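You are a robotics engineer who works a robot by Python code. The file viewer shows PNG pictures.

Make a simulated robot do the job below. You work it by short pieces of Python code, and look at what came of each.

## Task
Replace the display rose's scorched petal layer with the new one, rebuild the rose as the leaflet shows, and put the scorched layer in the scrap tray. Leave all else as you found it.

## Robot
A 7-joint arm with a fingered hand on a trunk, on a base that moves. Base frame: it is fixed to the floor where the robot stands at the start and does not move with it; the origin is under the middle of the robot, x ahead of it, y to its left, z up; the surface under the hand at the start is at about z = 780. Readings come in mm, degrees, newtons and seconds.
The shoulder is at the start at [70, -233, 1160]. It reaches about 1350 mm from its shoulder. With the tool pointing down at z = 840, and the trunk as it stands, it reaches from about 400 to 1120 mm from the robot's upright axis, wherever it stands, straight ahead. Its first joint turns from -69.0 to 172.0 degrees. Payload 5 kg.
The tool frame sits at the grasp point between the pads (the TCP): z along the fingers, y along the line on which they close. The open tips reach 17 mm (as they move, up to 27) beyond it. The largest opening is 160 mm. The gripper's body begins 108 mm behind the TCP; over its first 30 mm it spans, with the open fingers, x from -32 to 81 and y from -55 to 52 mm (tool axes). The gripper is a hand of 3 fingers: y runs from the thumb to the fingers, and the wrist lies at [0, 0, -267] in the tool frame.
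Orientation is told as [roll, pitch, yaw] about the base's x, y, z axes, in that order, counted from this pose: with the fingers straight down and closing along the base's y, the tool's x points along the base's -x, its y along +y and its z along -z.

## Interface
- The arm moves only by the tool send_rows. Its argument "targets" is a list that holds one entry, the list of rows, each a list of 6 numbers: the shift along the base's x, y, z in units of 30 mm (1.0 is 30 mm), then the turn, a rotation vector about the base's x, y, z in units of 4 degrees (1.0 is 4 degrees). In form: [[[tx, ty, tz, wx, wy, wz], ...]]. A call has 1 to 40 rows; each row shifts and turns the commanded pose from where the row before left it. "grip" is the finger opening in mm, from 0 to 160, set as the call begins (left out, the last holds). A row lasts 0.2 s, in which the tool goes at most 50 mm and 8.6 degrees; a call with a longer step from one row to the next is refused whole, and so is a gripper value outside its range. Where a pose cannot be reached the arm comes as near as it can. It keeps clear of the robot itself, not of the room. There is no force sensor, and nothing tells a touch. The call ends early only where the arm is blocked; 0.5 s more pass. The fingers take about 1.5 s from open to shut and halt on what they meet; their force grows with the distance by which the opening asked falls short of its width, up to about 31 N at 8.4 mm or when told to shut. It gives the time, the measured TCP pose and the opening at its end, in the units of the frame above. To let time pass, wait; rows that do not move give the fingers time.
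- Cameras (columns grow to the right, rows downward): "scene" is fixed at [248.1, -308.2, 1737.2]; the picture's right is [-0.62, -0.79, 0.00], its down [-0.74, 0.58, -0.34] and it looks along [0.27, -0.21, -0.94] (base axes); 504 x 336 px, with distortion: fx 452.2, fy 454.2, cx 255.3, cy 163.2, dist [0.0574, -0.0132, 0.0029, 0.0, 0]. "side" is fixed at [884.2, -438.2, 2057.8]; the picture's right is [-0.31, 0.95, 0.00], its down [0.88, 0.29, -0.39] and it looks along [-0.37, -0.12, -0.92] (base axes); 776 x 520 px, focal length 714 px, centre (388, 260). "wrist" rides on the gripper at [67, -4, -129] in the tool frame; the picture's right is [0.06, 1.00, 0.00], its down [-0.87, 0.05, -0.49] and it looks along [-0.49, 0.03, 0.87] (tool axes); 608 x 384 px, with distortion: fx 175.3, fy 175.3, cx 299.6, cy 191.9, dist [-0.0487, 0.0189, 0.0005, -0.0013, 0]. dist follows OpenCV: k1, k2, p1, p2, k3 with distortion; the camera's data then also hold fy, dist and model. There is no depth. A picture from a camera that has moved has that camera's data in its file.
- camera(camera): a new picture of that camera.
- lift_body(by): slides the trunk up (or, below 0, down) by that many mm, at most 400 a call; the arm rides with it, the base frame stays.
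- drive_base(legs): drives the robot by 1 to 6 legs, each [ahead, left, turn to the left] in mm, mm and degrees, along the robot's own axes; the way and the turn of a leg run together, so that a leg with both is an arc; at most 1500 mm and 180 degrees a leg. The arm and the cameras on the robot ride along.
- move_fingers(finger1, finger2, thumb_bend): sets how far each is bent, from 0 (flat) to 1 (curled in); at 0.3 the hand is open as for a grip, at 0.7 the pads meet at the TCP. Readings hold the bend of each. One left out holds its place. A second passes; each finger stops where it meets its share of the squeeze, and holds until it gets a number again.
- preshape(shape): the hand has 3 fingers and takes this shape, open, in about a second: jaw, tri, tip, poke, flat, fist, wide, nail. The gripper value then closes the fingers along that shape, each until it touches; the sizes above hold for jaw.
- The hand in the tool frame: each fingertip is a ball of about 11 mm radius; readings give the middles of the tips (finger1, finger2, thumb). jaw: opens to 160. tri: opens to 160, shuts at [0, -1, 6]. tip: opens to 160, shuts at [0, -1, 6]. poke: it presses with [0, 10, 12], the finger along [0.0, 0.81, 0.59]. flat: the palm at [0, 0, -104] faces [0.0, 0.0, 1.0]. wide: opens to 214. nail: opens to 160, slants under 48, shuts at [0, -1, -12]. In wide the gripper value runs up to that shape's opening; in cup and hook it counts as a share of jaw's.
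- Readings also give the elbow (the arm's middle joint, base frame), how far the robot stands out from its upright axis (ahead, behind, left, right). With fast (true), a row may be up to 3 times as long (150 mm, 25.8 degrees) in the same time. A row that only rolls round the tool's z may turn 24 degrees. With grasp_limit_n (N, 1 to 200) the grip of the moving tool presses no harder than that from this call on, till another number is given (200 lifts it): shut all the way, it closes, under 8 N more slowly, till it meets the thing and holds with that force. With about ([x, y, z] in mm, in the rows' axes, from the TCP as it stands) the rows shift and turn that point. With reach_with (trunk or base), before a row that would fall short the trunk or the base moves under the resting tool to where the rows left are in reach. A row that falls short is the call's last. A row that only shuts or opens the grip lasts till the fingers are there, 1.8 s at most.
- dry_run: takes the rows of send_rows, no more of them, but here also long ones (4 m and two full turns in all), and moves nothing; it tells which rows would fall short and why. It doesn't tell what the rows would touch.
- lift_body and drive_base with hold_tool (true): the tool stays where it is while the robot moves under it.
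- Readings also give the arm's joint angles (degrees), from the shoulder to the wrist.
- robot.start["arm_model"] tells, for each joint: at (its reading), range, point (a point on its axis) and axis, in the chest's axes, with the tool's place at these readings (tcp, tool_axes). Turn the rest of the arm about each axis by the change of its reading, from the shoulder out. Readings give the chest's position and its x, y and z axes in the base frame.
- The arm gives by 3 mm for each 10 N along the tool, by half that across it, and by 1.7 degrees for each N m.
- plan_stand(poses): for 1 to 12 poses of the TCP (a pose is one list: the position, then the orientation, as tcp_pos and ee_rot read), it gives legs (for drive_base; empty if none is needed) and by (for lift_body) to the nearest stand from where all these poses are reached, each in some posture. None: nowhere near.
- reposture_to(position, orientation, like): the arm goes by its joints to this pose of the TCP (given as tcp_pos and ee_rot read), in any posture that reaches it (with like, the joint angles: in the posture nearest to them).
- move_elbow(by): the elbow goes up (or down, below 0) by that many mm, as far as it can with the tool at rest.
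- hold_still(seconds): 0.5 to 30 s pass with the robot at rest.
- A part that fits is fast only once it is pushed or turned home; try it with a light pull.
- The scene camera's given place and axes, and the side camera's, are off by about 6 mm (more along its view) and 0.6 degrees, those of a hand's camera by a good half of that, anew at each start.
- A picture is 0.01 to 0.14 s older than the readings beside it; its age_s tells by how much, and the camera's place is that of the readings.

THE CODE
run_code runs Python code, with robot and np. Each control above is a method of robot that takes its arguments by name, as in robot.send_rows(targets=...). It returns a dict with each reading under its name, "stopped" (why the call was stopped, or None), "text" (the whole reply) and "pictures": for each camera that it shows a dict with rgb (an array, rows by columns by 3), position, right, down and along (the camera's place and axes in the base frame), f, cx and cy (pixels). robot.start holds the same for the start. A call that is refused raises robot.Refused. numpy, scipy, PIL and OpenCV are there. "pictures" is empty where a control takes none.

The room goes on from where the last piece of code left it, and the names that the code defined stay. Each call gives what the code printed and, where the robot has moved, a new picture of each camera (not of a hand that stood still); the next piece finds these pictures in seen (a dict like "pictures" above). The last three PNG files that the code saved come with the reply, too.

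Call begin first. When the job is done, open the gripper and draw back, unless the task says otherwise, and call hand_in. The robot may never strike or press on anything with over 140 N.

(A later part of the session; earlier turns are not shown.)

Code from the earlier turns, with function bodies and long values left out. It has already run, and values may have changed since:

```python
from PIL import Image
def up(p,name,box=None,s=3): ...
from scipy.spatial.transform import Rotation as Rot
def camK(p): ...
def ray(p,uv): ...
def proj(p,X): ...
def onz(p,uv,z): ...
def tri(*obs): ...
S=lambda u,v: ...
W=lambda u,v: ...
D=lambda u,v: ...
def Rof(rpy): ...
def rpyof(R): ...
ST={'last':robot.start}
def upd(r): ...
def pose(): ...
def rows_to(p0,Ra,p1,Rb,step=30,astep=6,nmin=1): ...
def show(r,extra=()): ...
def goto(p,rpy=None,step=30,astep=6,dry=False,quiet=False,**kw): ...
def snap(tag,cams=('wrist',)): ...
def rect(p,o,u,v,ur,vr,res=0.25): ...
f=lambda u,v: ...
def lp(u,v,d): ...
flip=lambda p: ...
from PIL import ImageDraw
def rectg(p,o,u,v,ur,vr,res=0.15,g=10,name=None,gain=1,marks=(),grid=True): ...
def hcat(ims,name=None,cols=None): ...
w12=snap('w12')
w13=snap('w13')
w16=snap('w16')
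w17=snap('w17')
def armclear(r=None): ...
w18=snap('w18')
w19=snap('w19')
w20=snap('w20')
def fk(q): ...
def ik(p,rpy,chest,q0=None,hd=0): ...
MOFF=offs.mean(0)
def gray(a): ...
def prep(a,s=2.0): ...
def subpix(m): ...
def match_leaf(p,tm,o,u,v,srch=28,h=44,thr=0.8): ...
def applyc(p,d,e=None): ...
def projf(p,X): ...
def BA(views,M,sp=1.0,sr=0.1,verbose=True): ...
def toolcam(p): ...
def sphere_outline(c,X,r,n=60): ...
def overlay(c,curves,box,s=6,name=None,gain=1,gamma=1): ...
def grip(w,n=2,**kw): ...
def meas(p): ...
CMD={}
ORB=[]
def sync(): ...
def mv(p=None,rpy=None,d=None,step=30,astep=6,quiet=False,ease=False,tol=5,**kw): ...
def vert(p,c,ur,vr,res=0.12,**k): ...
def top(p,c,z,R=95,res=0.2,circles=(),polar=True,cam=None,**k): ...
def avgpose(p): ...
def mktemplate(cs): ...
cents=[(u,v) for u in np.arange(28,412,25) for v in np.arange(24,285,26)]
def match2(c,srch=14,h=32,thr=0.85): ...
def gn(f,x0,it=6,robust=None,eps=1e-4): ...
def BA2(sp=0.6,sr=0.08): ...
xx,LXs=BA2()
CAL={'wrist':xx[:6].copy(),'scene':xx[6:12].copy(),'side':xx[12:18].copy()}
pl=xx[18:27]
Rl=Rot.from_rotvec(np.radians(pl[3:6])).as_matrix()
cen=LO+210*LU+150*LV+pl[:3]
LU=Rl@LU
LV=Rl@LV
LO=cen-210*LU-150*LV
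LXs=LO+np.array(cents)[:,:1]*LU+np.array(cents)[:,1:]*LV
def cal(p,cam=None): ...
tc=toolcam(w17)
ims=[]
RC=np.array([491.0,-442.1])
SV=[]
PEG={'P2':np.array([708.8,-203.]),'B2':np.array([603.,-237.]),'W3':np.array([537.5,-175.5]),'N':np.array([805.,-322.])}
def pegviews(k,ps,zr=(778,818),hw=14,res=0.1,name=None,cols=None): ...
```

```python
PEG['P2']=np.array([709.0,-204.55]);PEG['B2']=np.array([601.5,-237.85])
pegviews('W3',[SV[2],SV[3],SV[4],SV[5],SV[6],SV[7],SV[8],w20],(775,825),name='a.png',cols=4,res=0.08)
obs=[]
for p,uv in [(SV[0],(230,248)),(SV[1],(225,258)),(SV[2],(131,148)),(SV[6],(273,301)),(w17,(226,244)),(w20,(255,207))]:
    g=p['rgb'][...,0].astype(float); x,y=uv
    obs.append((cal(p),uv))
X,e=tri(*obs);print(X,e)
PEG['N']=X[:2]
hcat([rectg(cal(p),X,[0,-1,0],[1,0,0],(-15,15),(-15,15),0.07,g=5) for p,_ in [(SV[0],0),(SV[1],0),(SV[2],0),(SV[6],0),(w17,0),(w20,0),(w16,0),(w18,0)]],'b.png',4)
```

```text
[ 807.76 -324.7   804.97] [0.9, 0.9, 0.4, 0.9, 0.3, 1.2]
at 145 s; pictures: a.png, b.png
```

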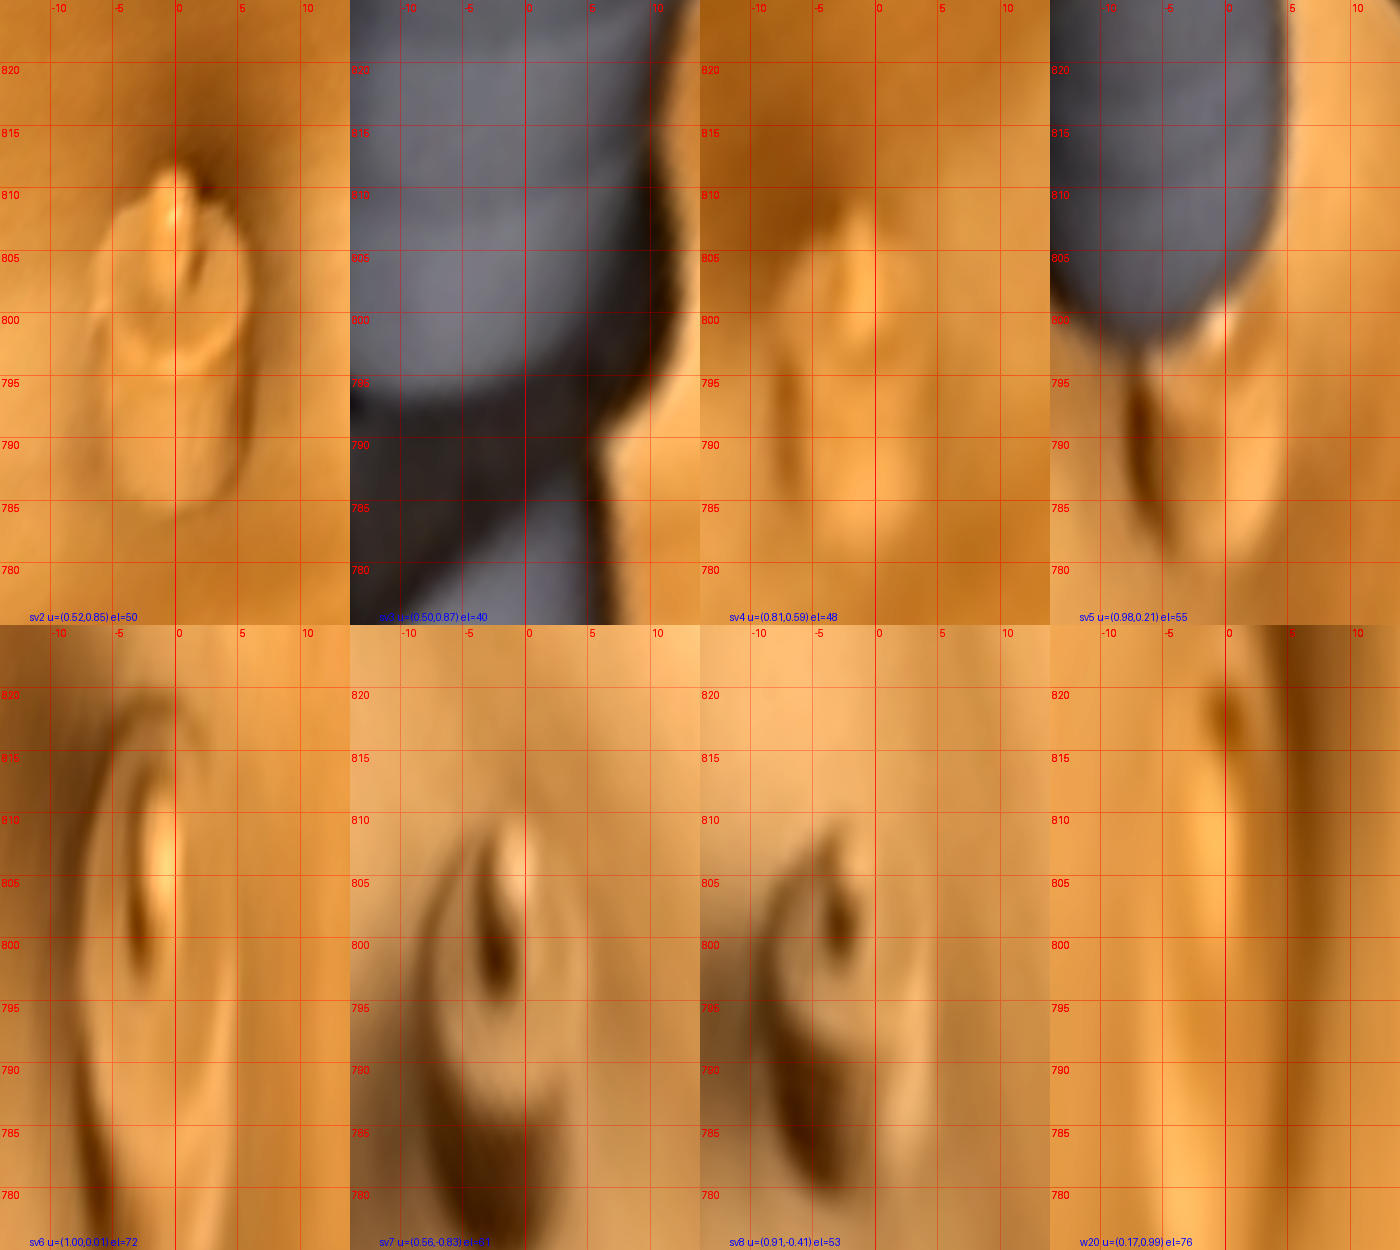

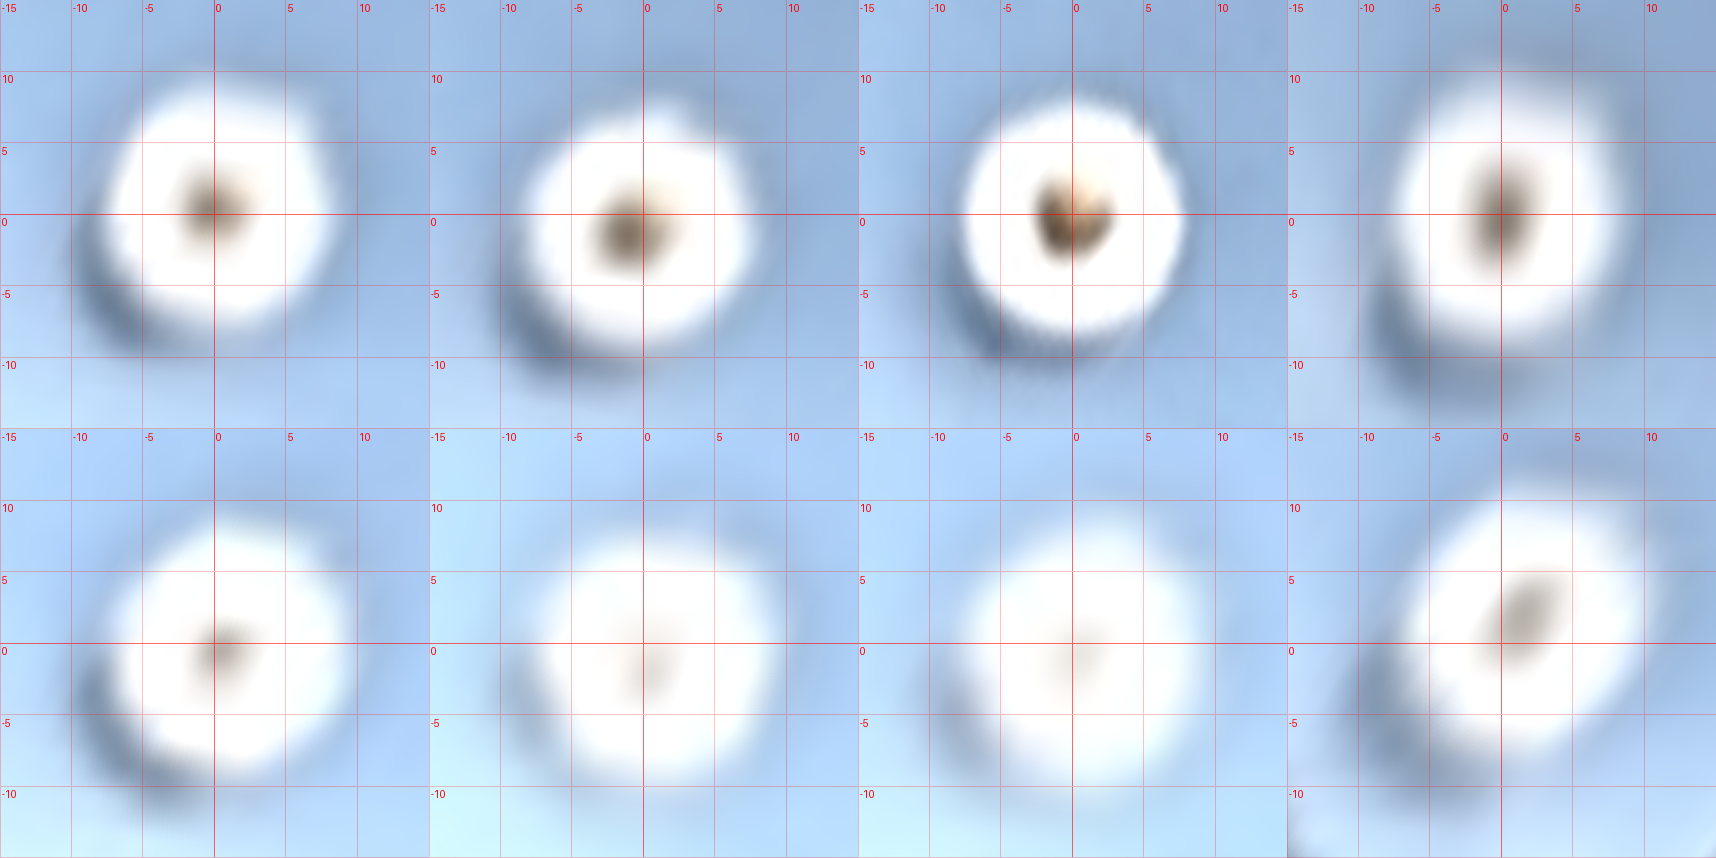

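```python
PEG['W3']=np.array([535.7,-174.9])
def servo(p,rpy=None,tol=0.45,n=4,tag='s',loc=None,verbose=True,**kw):
    """bring the measured tool pose to p; returns last picture"""
    p=np.array(p,float); Rb=None if rpy is None else (Rof(rpy) if np.ndim(rpy)==1 else rpy)
    for i in range(n+1):
        pic=snap(tag); c=(loc or cal)(pic); e=p-c['T']
        er=np.zeros(3) if Rb is None else Rot.from_matrix(Rb@c['Rt'].T).as_rotvec(degrees=True)
        if verbose: print('  at',c['T'],rpyof(c['Rt']),'e',e,'nm',c['nm'])
        if (np.linalg.norm(e[:2])<tol and abs(e[2])<max(1.0,tol) and np.linalg.norm(er)<0.35) or i==n: break
        mv(d=e,rpy=Rot.from_rotvec(np.radians(er)).as_matrix()@CMD['R'],quiet=True,**kw)
    return pic
mv([560,-200,1000],[0,0,0])
mv([560,-220,1150],[0,0,-17])
mv([*RC,1140],[0,0,-17],grip=36)
mv([*RC,1095])
p=servo([*RC,1095],[0,0,-17]); print(ST['last']['opening'],ST['last']['fingertips'])
up(p,'a.png',(220,100,400,240),7)
```

```text
t 147.5 cmd [ 560. -200. 1000.] err [-1.4 -1.   0.6] [ 0.1  0.2 -0.3] open 138.5 J [-40.3, 139.4, 55.8, 132.2, -66.5, 27.5, 86.4]
t 149.8 cmd [ 560. -220. 1150.] err [-0.9  0.8  1.3] [ 0.28  0.23 -0.1 ] open 138.5 J [-26.5, 140.2, 55.2, 125.1, -72.6, 43.5, 94.3]
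t 152.3 cmd [ 491.  -442.1 1140. ] err [-0.8  0.3  1.1] [ 0.24  0.45 -0.1 ] open 35.6 J [1.2, 132.0, 18.2, 127.9, -73.4, 43.2, 68.1]
t 153.8 cmd [ 491.  -442.1 1095. ] err [-0.5 -1.8  1.1] [ 0.24  0.45 -0.1 ] open 35.8 J [-1.1, 129.6, 17.2, 130.6, -71.2, 38.5, 70.8]
  at [ 491.04 -443.3  1095.53] [  0.12   0.38 -17.14] e [-0.04  1.2  -0.53] nm 69
  at [ 491.18 -442.16 1094.81] [ -0.04  -0.07 -17.11] e [-0.18  0.06  0.19] nm 69
35.8 [[14.5, 28.0, 6.4], [-14.7, 27.4, 5.7], [0.1, -29.8, 5.6]]
at 154 s; pictures: scene, wrist, side, a.png
```

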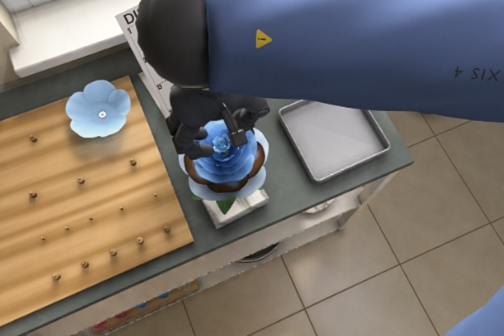

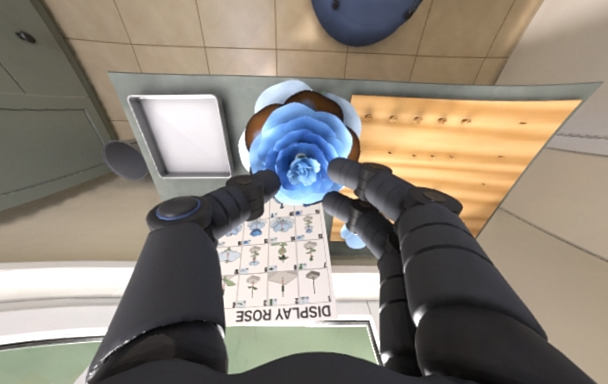

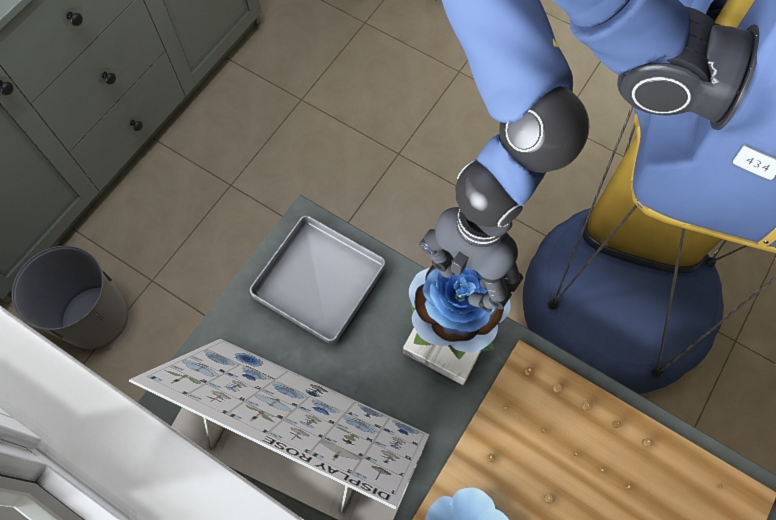

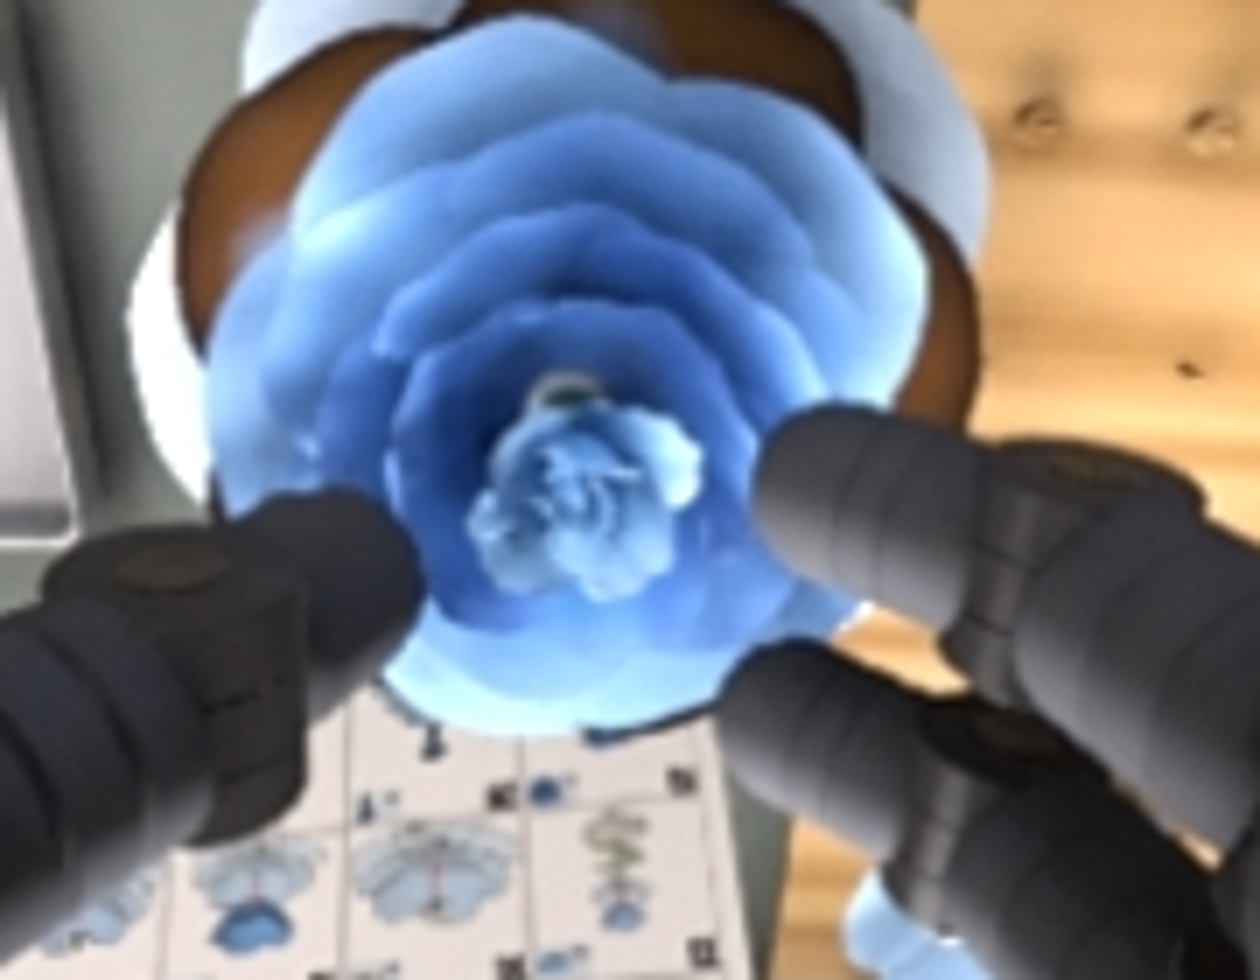

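```python
b0=p; ims=[top(b0,RC,1055,50,0.16,circles=(27,))]
for z in [1080,1075,1071.5]:
    mv(d=[0,0,z-cal(p)['T'][2]],step=5,quiet=True); p=snap('b'); c=cal(p); print(c['T'],rpyof(c['Rt']),c['nm'],ST['last']['opening'],ST['last']['fingertips'])
    ims.append(top(p,RC,1055,50,0.16,circles=(27,)))
hcat(ims,'a.png',2)
```

```text
[ 491.53 -443.06 1078.36] [ -0.02  -0.04 -17.11] 69 35.8 [[14.5, 28.0, 6.4], [-14.7, 27.4, 5.7], [0.1, -29.8, 5.6]]
[ 492.18 -442.44 1075.21] [ -0.08   0.01 -17.13] 69 35.8 [[14.5, 28.0, 6.4], [-14.7, 27.4, 5.7], [0.1, -29.8, 5.6]]
[ 492.08 -442.57 1071.99] [ -0.03  -0.07 -17.1 ] 68 35.8 [[14.5, 28.0, 6.4], [-14.7, 27.4, 5.7], [0.1, -29.8, 5.6]]
at 157 s; pictures: scene, wrist, side, a.png
```

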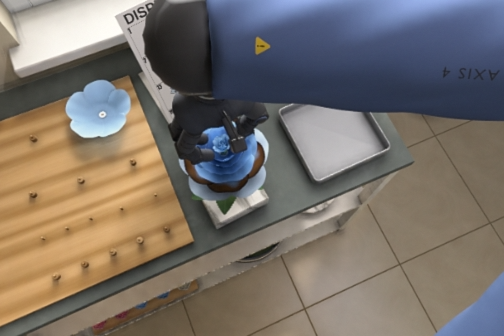

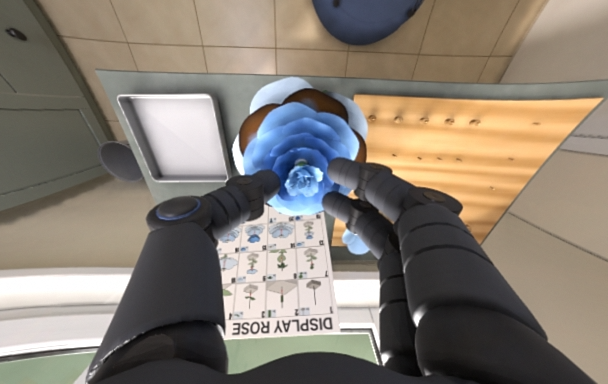

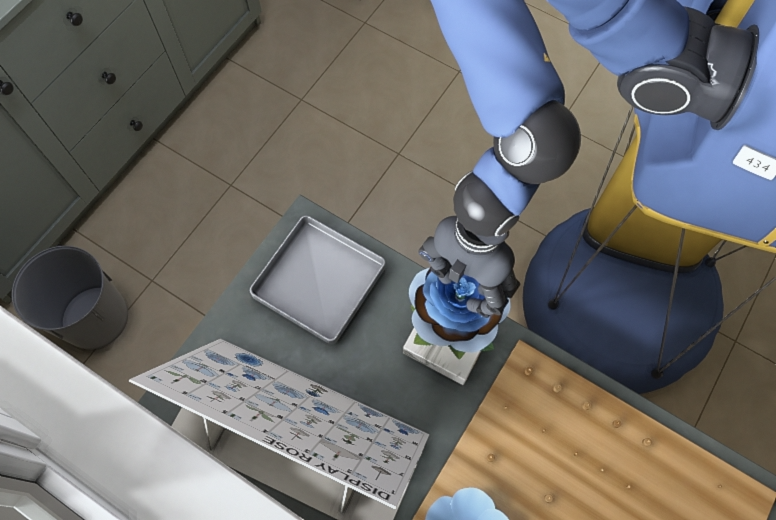

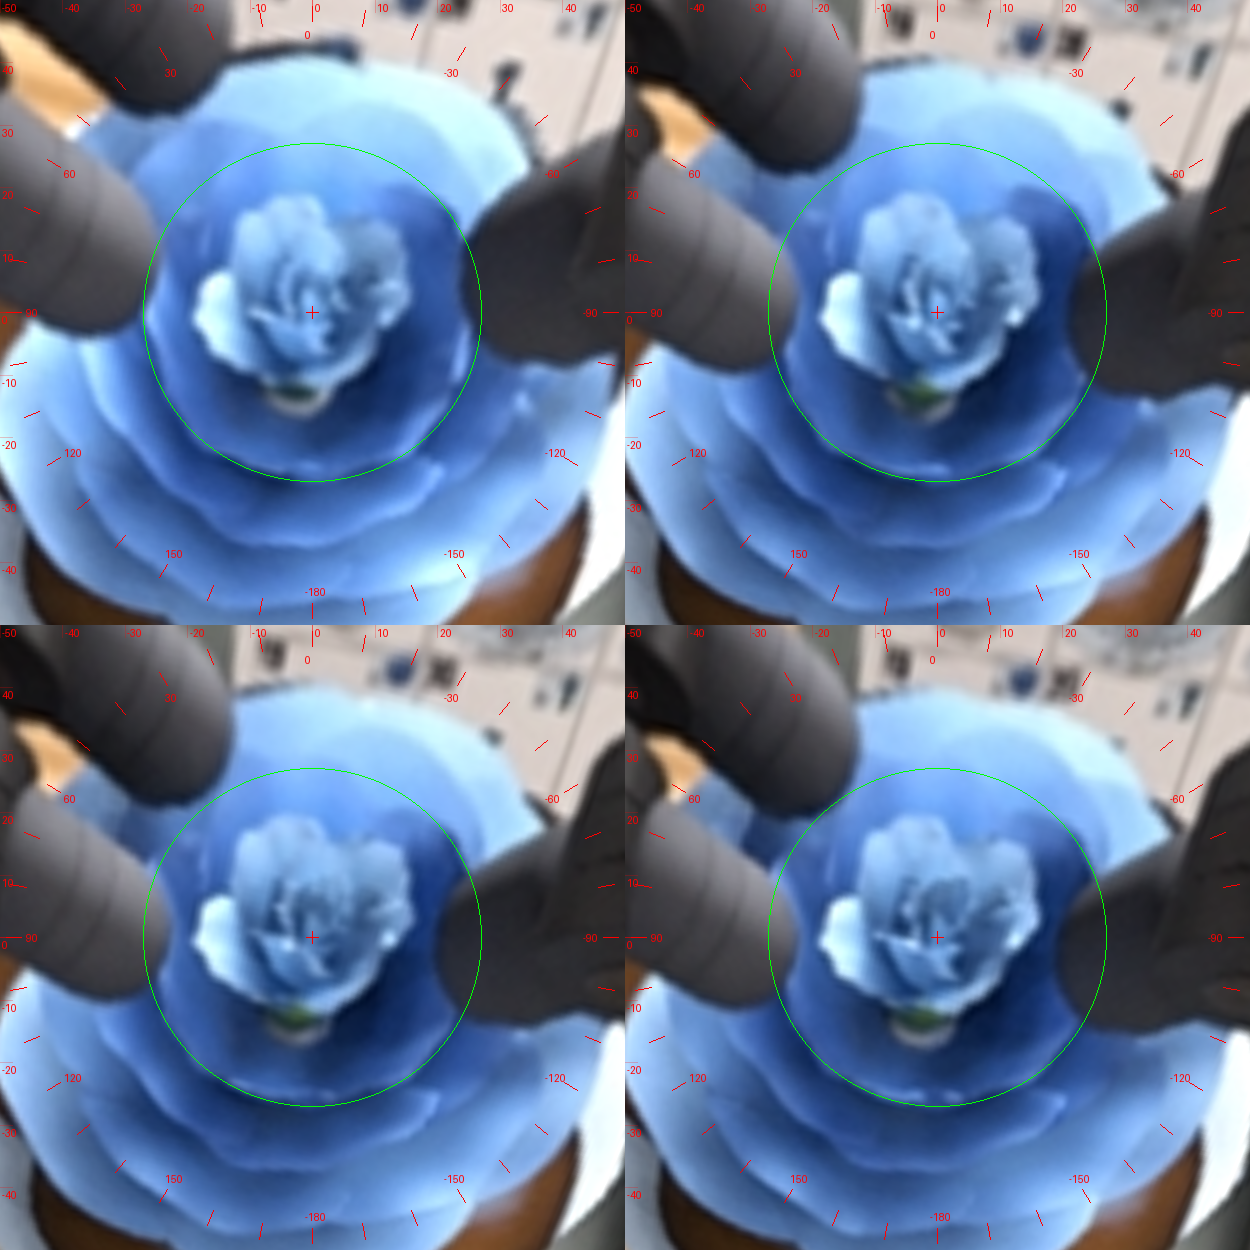

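```python
def st(p):
    c=cal(p); r=ST['last']; print(c['T'],rpyof(c['Rt']),'nm',c['nm'],'open',r['opening'],r['fingertips'],r['bend'])
ims=[top(p,RC,1055,50,0.16,circles=(27,))]
t0=ST['last']['fingertips']
for d in [[-0.9,0.4,-1.0],[0,0,-1],[0,0,-1]]:
    mv(d=d,quiet=True); p=snap('b'); st(p)
    ims.append(top(p,RC,1055,50,0.16,circles=(27,)))
    if ST['last']['fingertips']!=t0: break
hcat(ims,'a.png',2)
```

```text
[ 490.88 -441.29 1070.84] [ -0.07  -0.02 -17.16] nm 67 open 35.8 [[14.5, 28.0, 6.4], [-14.7, 27.4, 5.7], [0.1, -29.8, 5.6]] [0.61, 0.62, 0.61]
[ 490.3  -441.76 1070.13] [ -0.05  -0.02 -17.14] nm 67 open 35.8 [[14.5, 28.0, 6.4], [-14.7, 27.4, 5.7], [0.1, -29.8, 5.6]] [0.61, 0.62, 0.61]
[ 490.45 -441.93 1069.42] [ -0.04   0.02 -17.11] nm 67 open 35.8 [[14.5, 28.0, 6.4], [-14.7, 27.4, 5.7], [0.1, -29.8, 5.6]] [0.61, 0.62, 0.61]
at 159 s; pictures: scene, wrist, side, a.png
```

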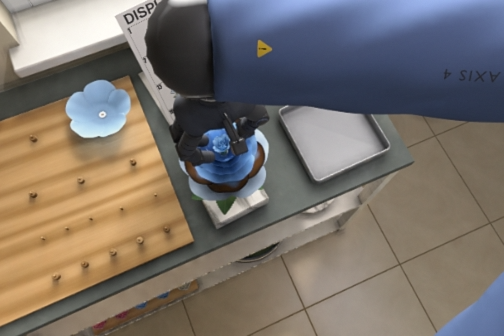

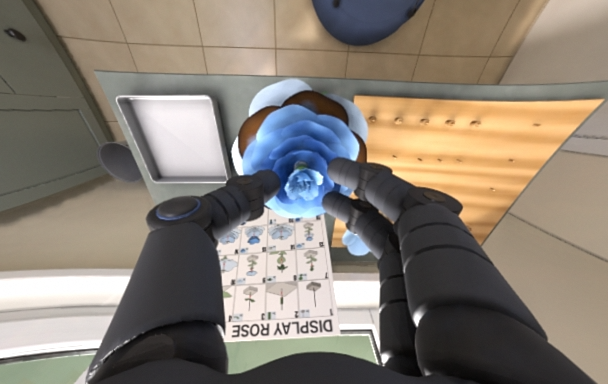

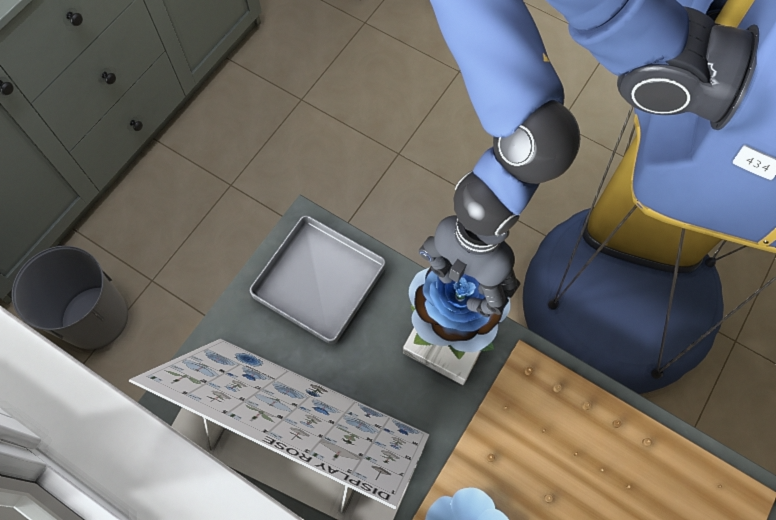

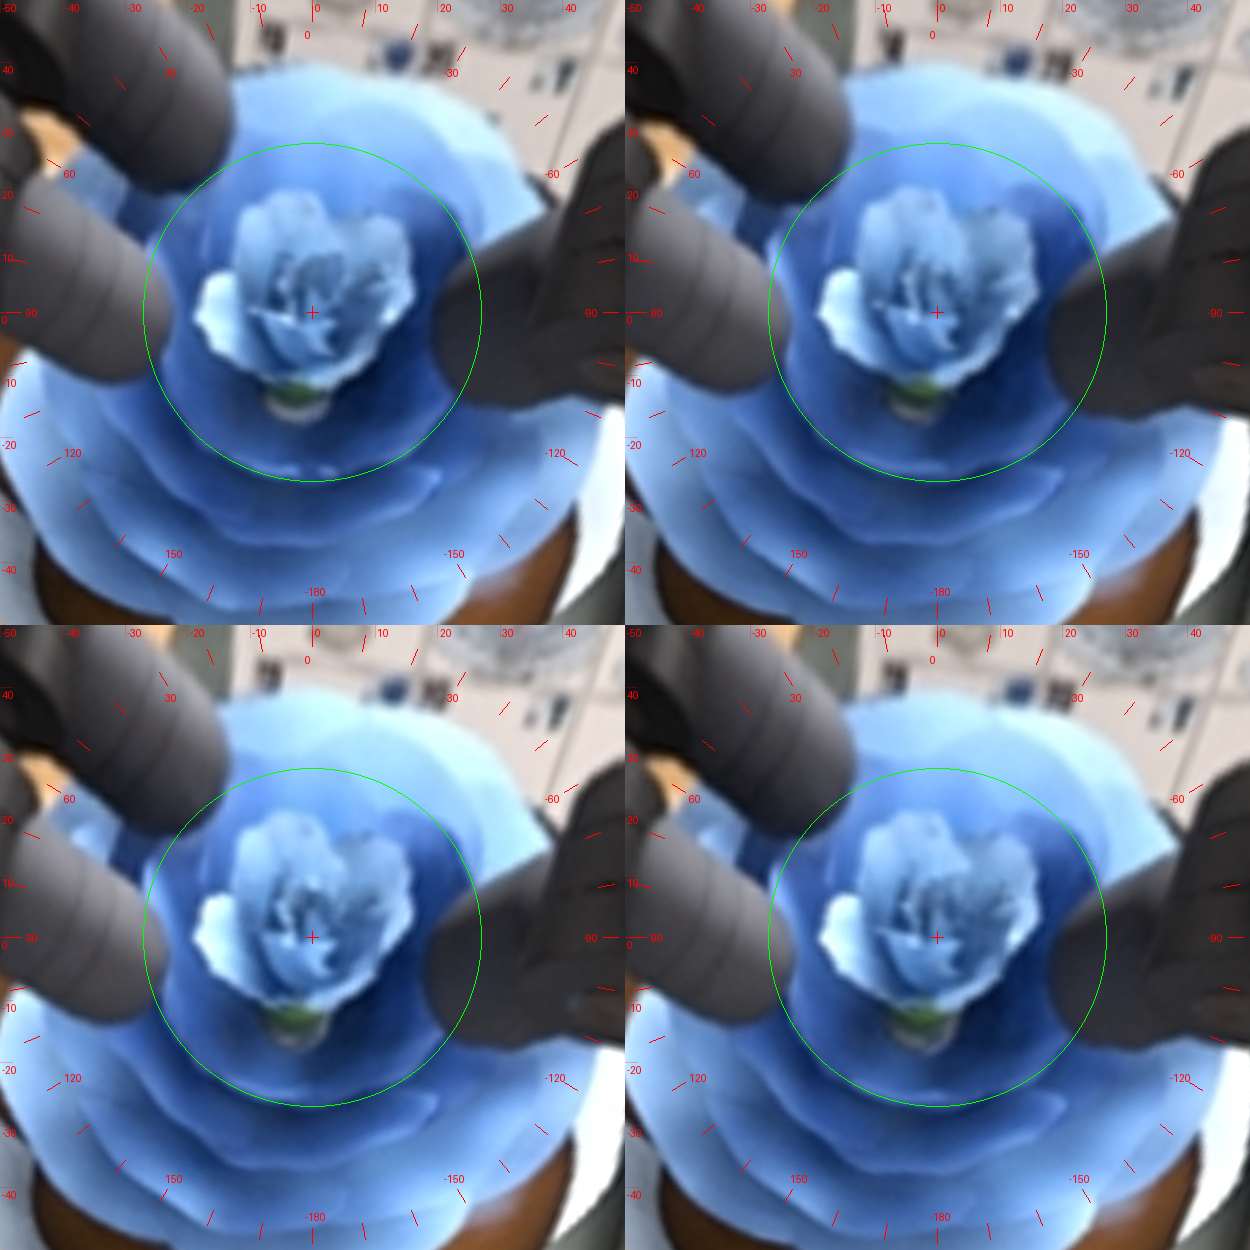

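```python
b1=p
r=grip(0,6,grasp_limit_n=5); p=snap('b'); st(p); print(r['text'])
hcat([top(b1,RC,1060,45,0.11,circles=(27,)),top(p,RC,1060,45,0.11,circles=(27,))],'a.png')
```

```text
[ 490.39 -441.99 1069.75] [ -0.12   0.02 -17.11] nm 63 open 20.4 [[15.6, 20.8, 6.5], [-14.4, 20.7, 6.6], [-0.6, -24.5, 5.4]] [0.65, 0.65, 0.65]
time_s: 160.8
tcp_pos: [491.0, -442.4, 1069.9]
ee_rot: [-0.2, 0.0, -17.1]
opening: 20.4
shape: jaw
bend: [0.65, 0.65, 0.65]
fingertips: [[15.6, 20.8, 6.5], [-14.4, 20.7, 6.6], [-0.6, -24.5, 5.4]]
joint angles: [-2.6, 128.5, 16.8, 132.3, -69.9, 35.3, 72.7]
elbow: [121.0, -667.1, 1516.1]
joints allow a turn about the tool's z of: [100.0, -240.0]
trunk travel left (down, up): [-550.0, 390.0]
robot x, y, heading: [-0.4, -0.9, 0.1]
stands out: [555.0, 280.0, 280.0, 775.0]
chest position: [1.4, -6.0, 1159.3]
chest axes: [[1.0, 0.0, -0.002], [0.0, 1.0, 0.0051], [0.002, -0.0051, 1.0]]
at 161 s; pictures: scene, wrist, side, a.png
```

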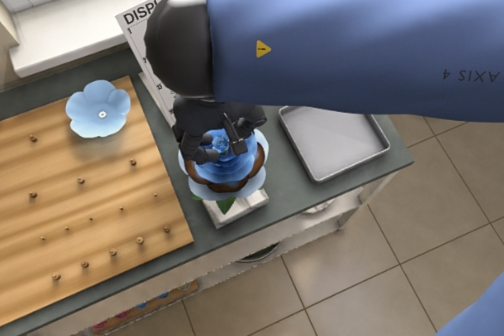

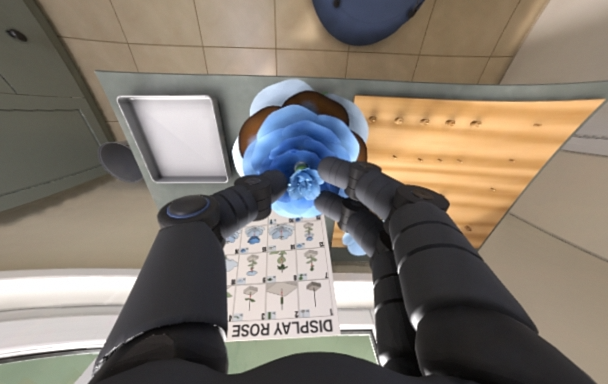

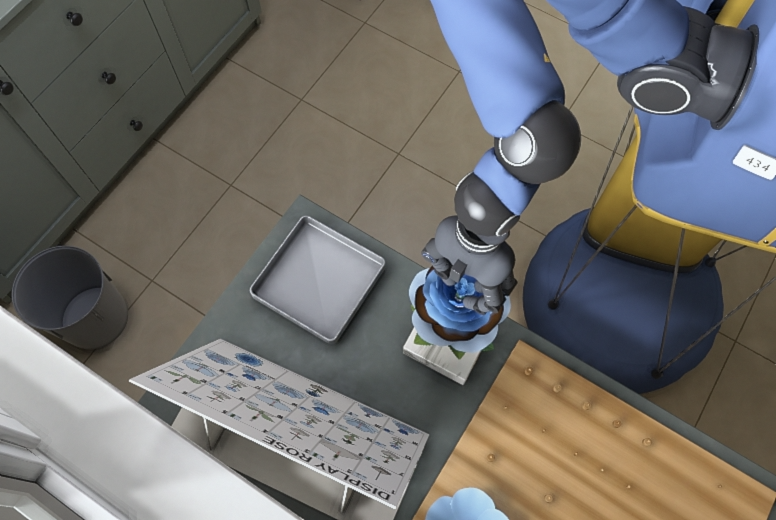

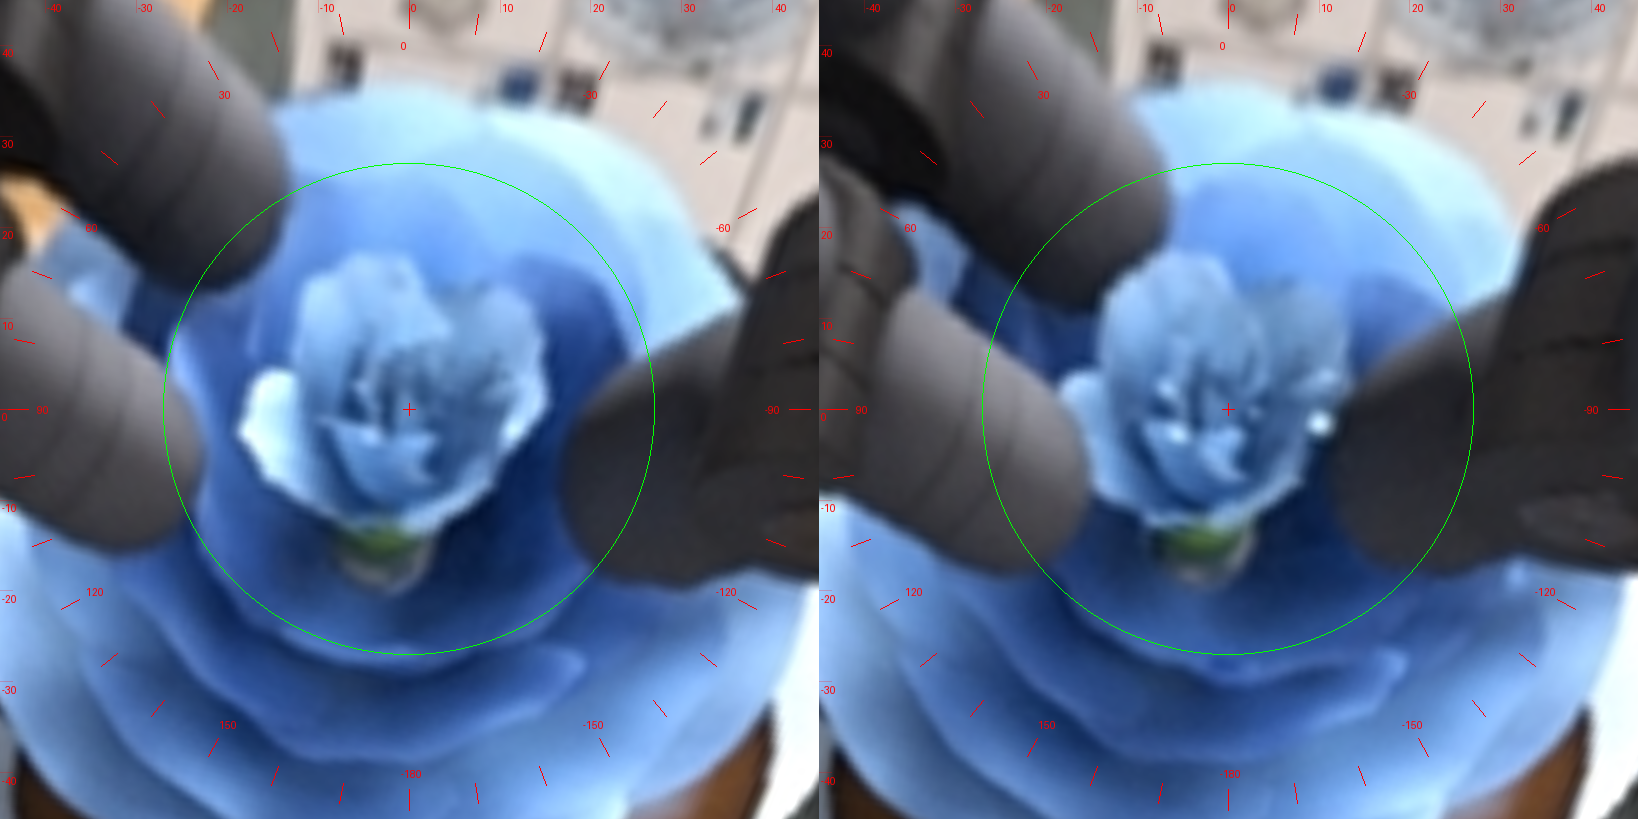

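```python
def crop(p,box=(255,135,355,225),s=6,gain=1): 
    a=np.clip(p['rgb'].astype(float)*gain,0,255).astype(np.uint8)
    return Image.fromarray(a).crop(box).resize((int((box[2]-box[0])*s),int((box[3]-box[1])*s)),Image.BICUBIC)
r=upd(robot.hold_still(seconds=1)); p=snap('b'); st(p); bud_g=p
ims=[crop(p)]
for dz in [2,3]:
    mv(d=[0,0,dz],step=1.5,quiet=True); p=snap('b'); st(p); ims.append(crop(p))
hcat(ims,'a.png',3)
```

```text
[ 490.39 -441.99 1069.75] [ -0.14   0.02 -17.11] nm 63 open 20.4 [[15.6, 20.8, 6.5], [-14.4, 20.7, 6.6], [-0.6, -24.5, 5.4]] [0.65, 0.65, 0.65]
[ 490.77 -441.34 1071.06] [ -0.06  -0.01 -17.13] nm 61 open 18.6 [[15.6, 19.2, 5.9], [-14.7, 18.5, 5.8], [0.7, -20.1, 3.6]] [0.66, 0.66, 0.65]
[ 490.07 -441.65 1072.95] [ -0.06  -0.05 -17.14] nm 61 open 17.7 [[15.5, 18.0, 6.1], [-14.8, 17.8, 5.4], [-0.2, -19.1, 3.8]] [0.67, 0.66, 0.66]
at 164 s; pictures: scene, wrist, side, a.png
```

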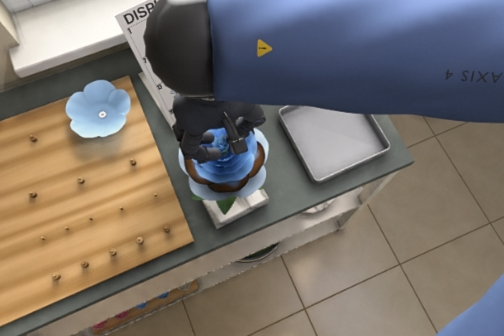

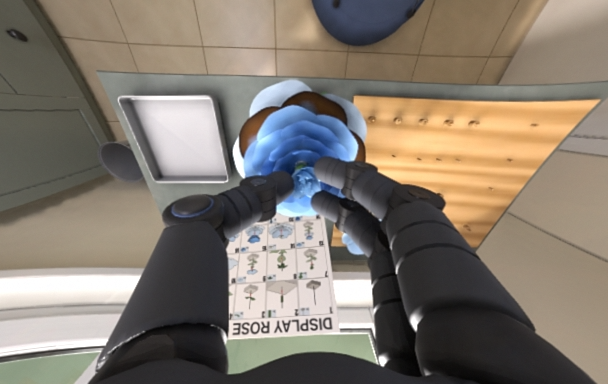

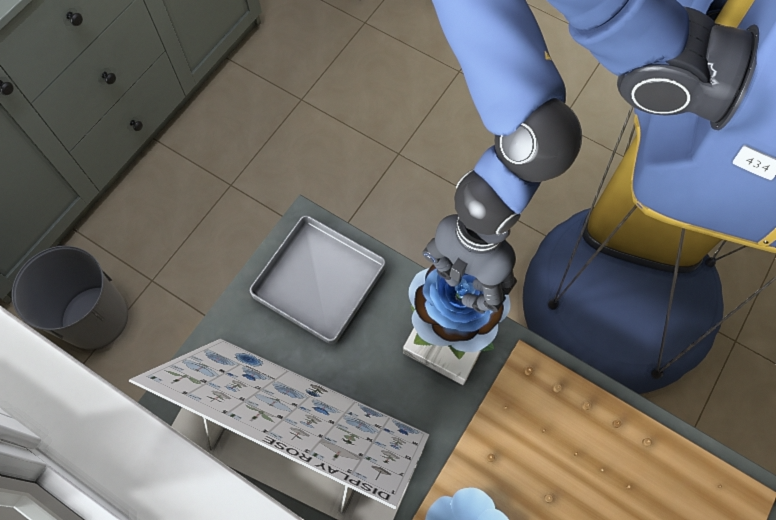

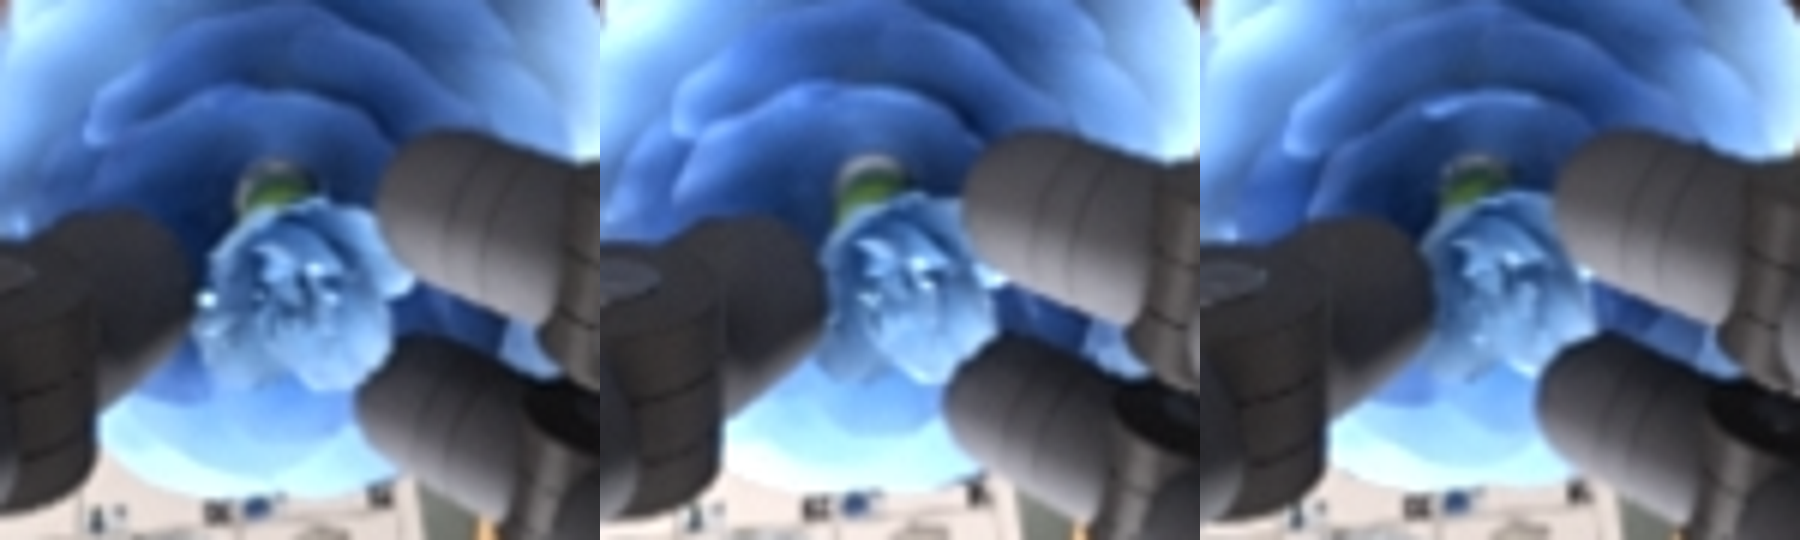

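```python
ims=[crop(p)]
for dz in [2]:
    mv(d=[0,0,dz],step=1.5,quiet=True); p=snap('b'); st(p); ims.append(crop(p))
print(CMD['p'])
hcat(ims,'a.png',3)
```

```text
[ 490.29 -441.65 1076.  ] [ -0.04  -0.04 -17.1 ] nm 58 open 12.7 [[14.9, 16.4, 5.8], [-14.9, 17.4, 6.1], [-0.4, -17.6, 4.4]] [0.67, 0.67, 0.66]
[ 490.06 -440.5  1076.59]
at 165 s; pictures: scene, wrist, side, a.png
```

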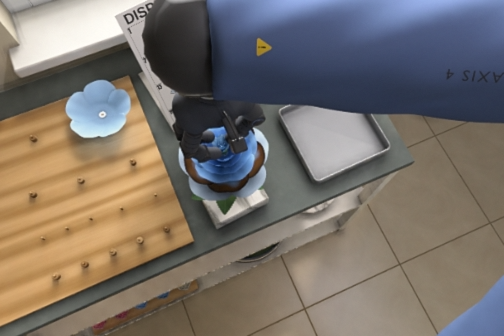

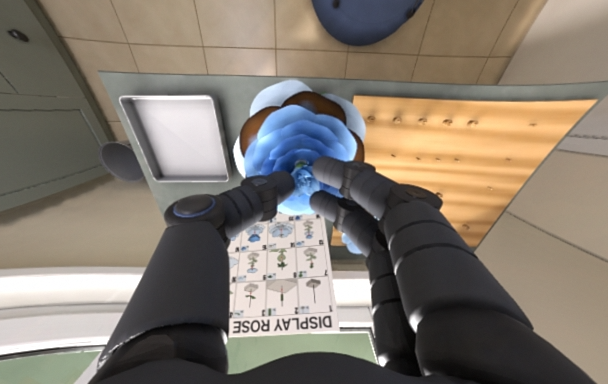

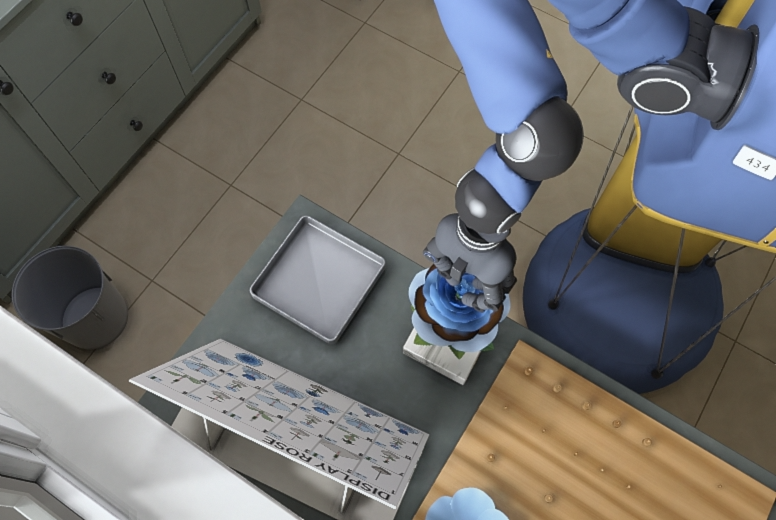

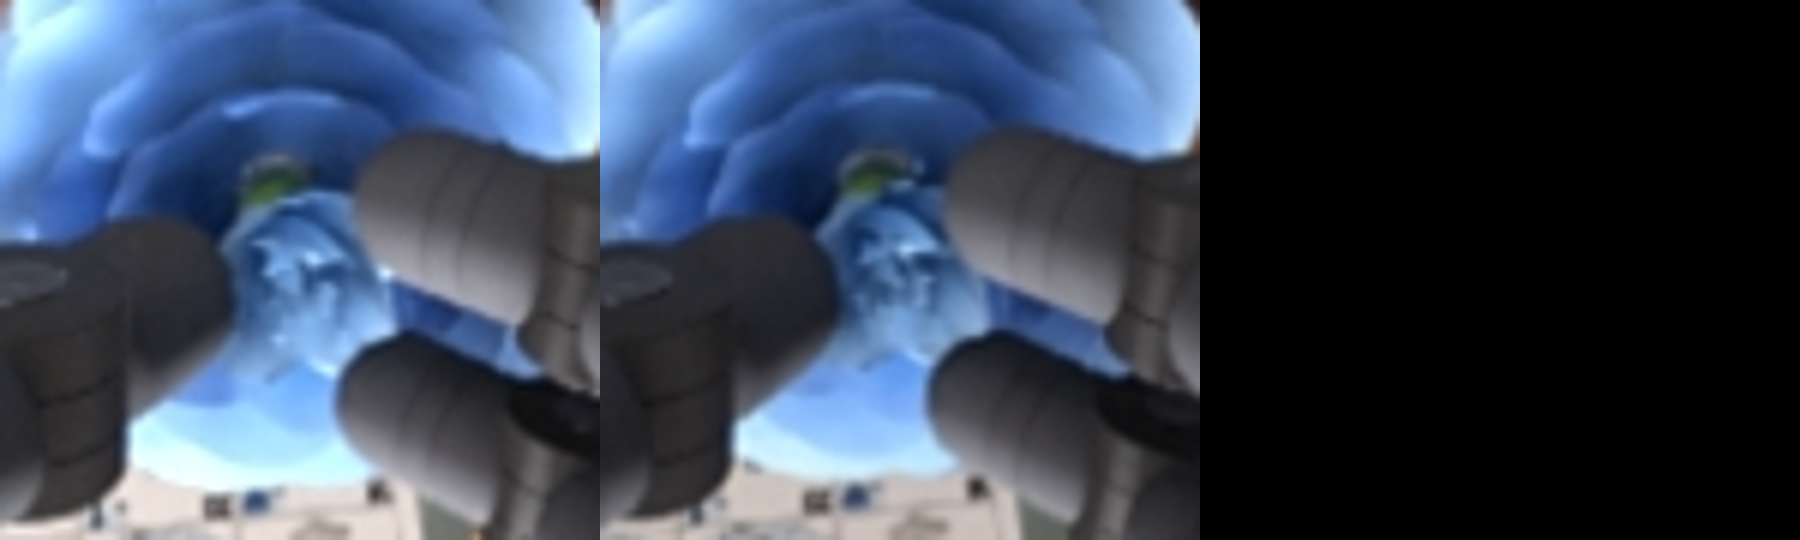

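```python
r=grip(32,4)
p=servo([RC[0]+0.2,RC[1]+0.8,1071.0],[0,0,-17],tol=0.5,n=2); st(p); ims=[crop(p)]
r=grip(0,6,grasp_limit_n=16); p=snap('b'); st(p); ims.append(crop(p)); bud_g=p
hcat(ims,'a.png',3)
```

```text
at [ 490.22 -441.65 1075.85] [ -0.04  -0.04 -17.11] e [ 0.98  0.35 -4.85] nm 68
  at [ 491.25 -441.4  1070.83] [ -0.06  -0.01 -17.11] e [-0.05  0.1   0.17] nm 67
[ 491.25 -441.4  1070.83] [ -0.06  -0.01 -17.11] nm 67 open 33.6 [[14.5, 26.6, 5.7], [-14.7, 26.9, 6.1], [-0.1, -28.1, 4.9]] [0.62, 0.62, 0.62]
[ 491.28 -441.56 1071.96] [ -0.08   0.02 -17.09] nm 61 open 18.0 [[15.1, 14.9, 5.0], [-15.0, 15.3, 6.2], [0.2, -20.4, 4.3]] [0.68, 0.68, 0.65]
at 169 s; pictures: scene, wrist, side, a.png
```

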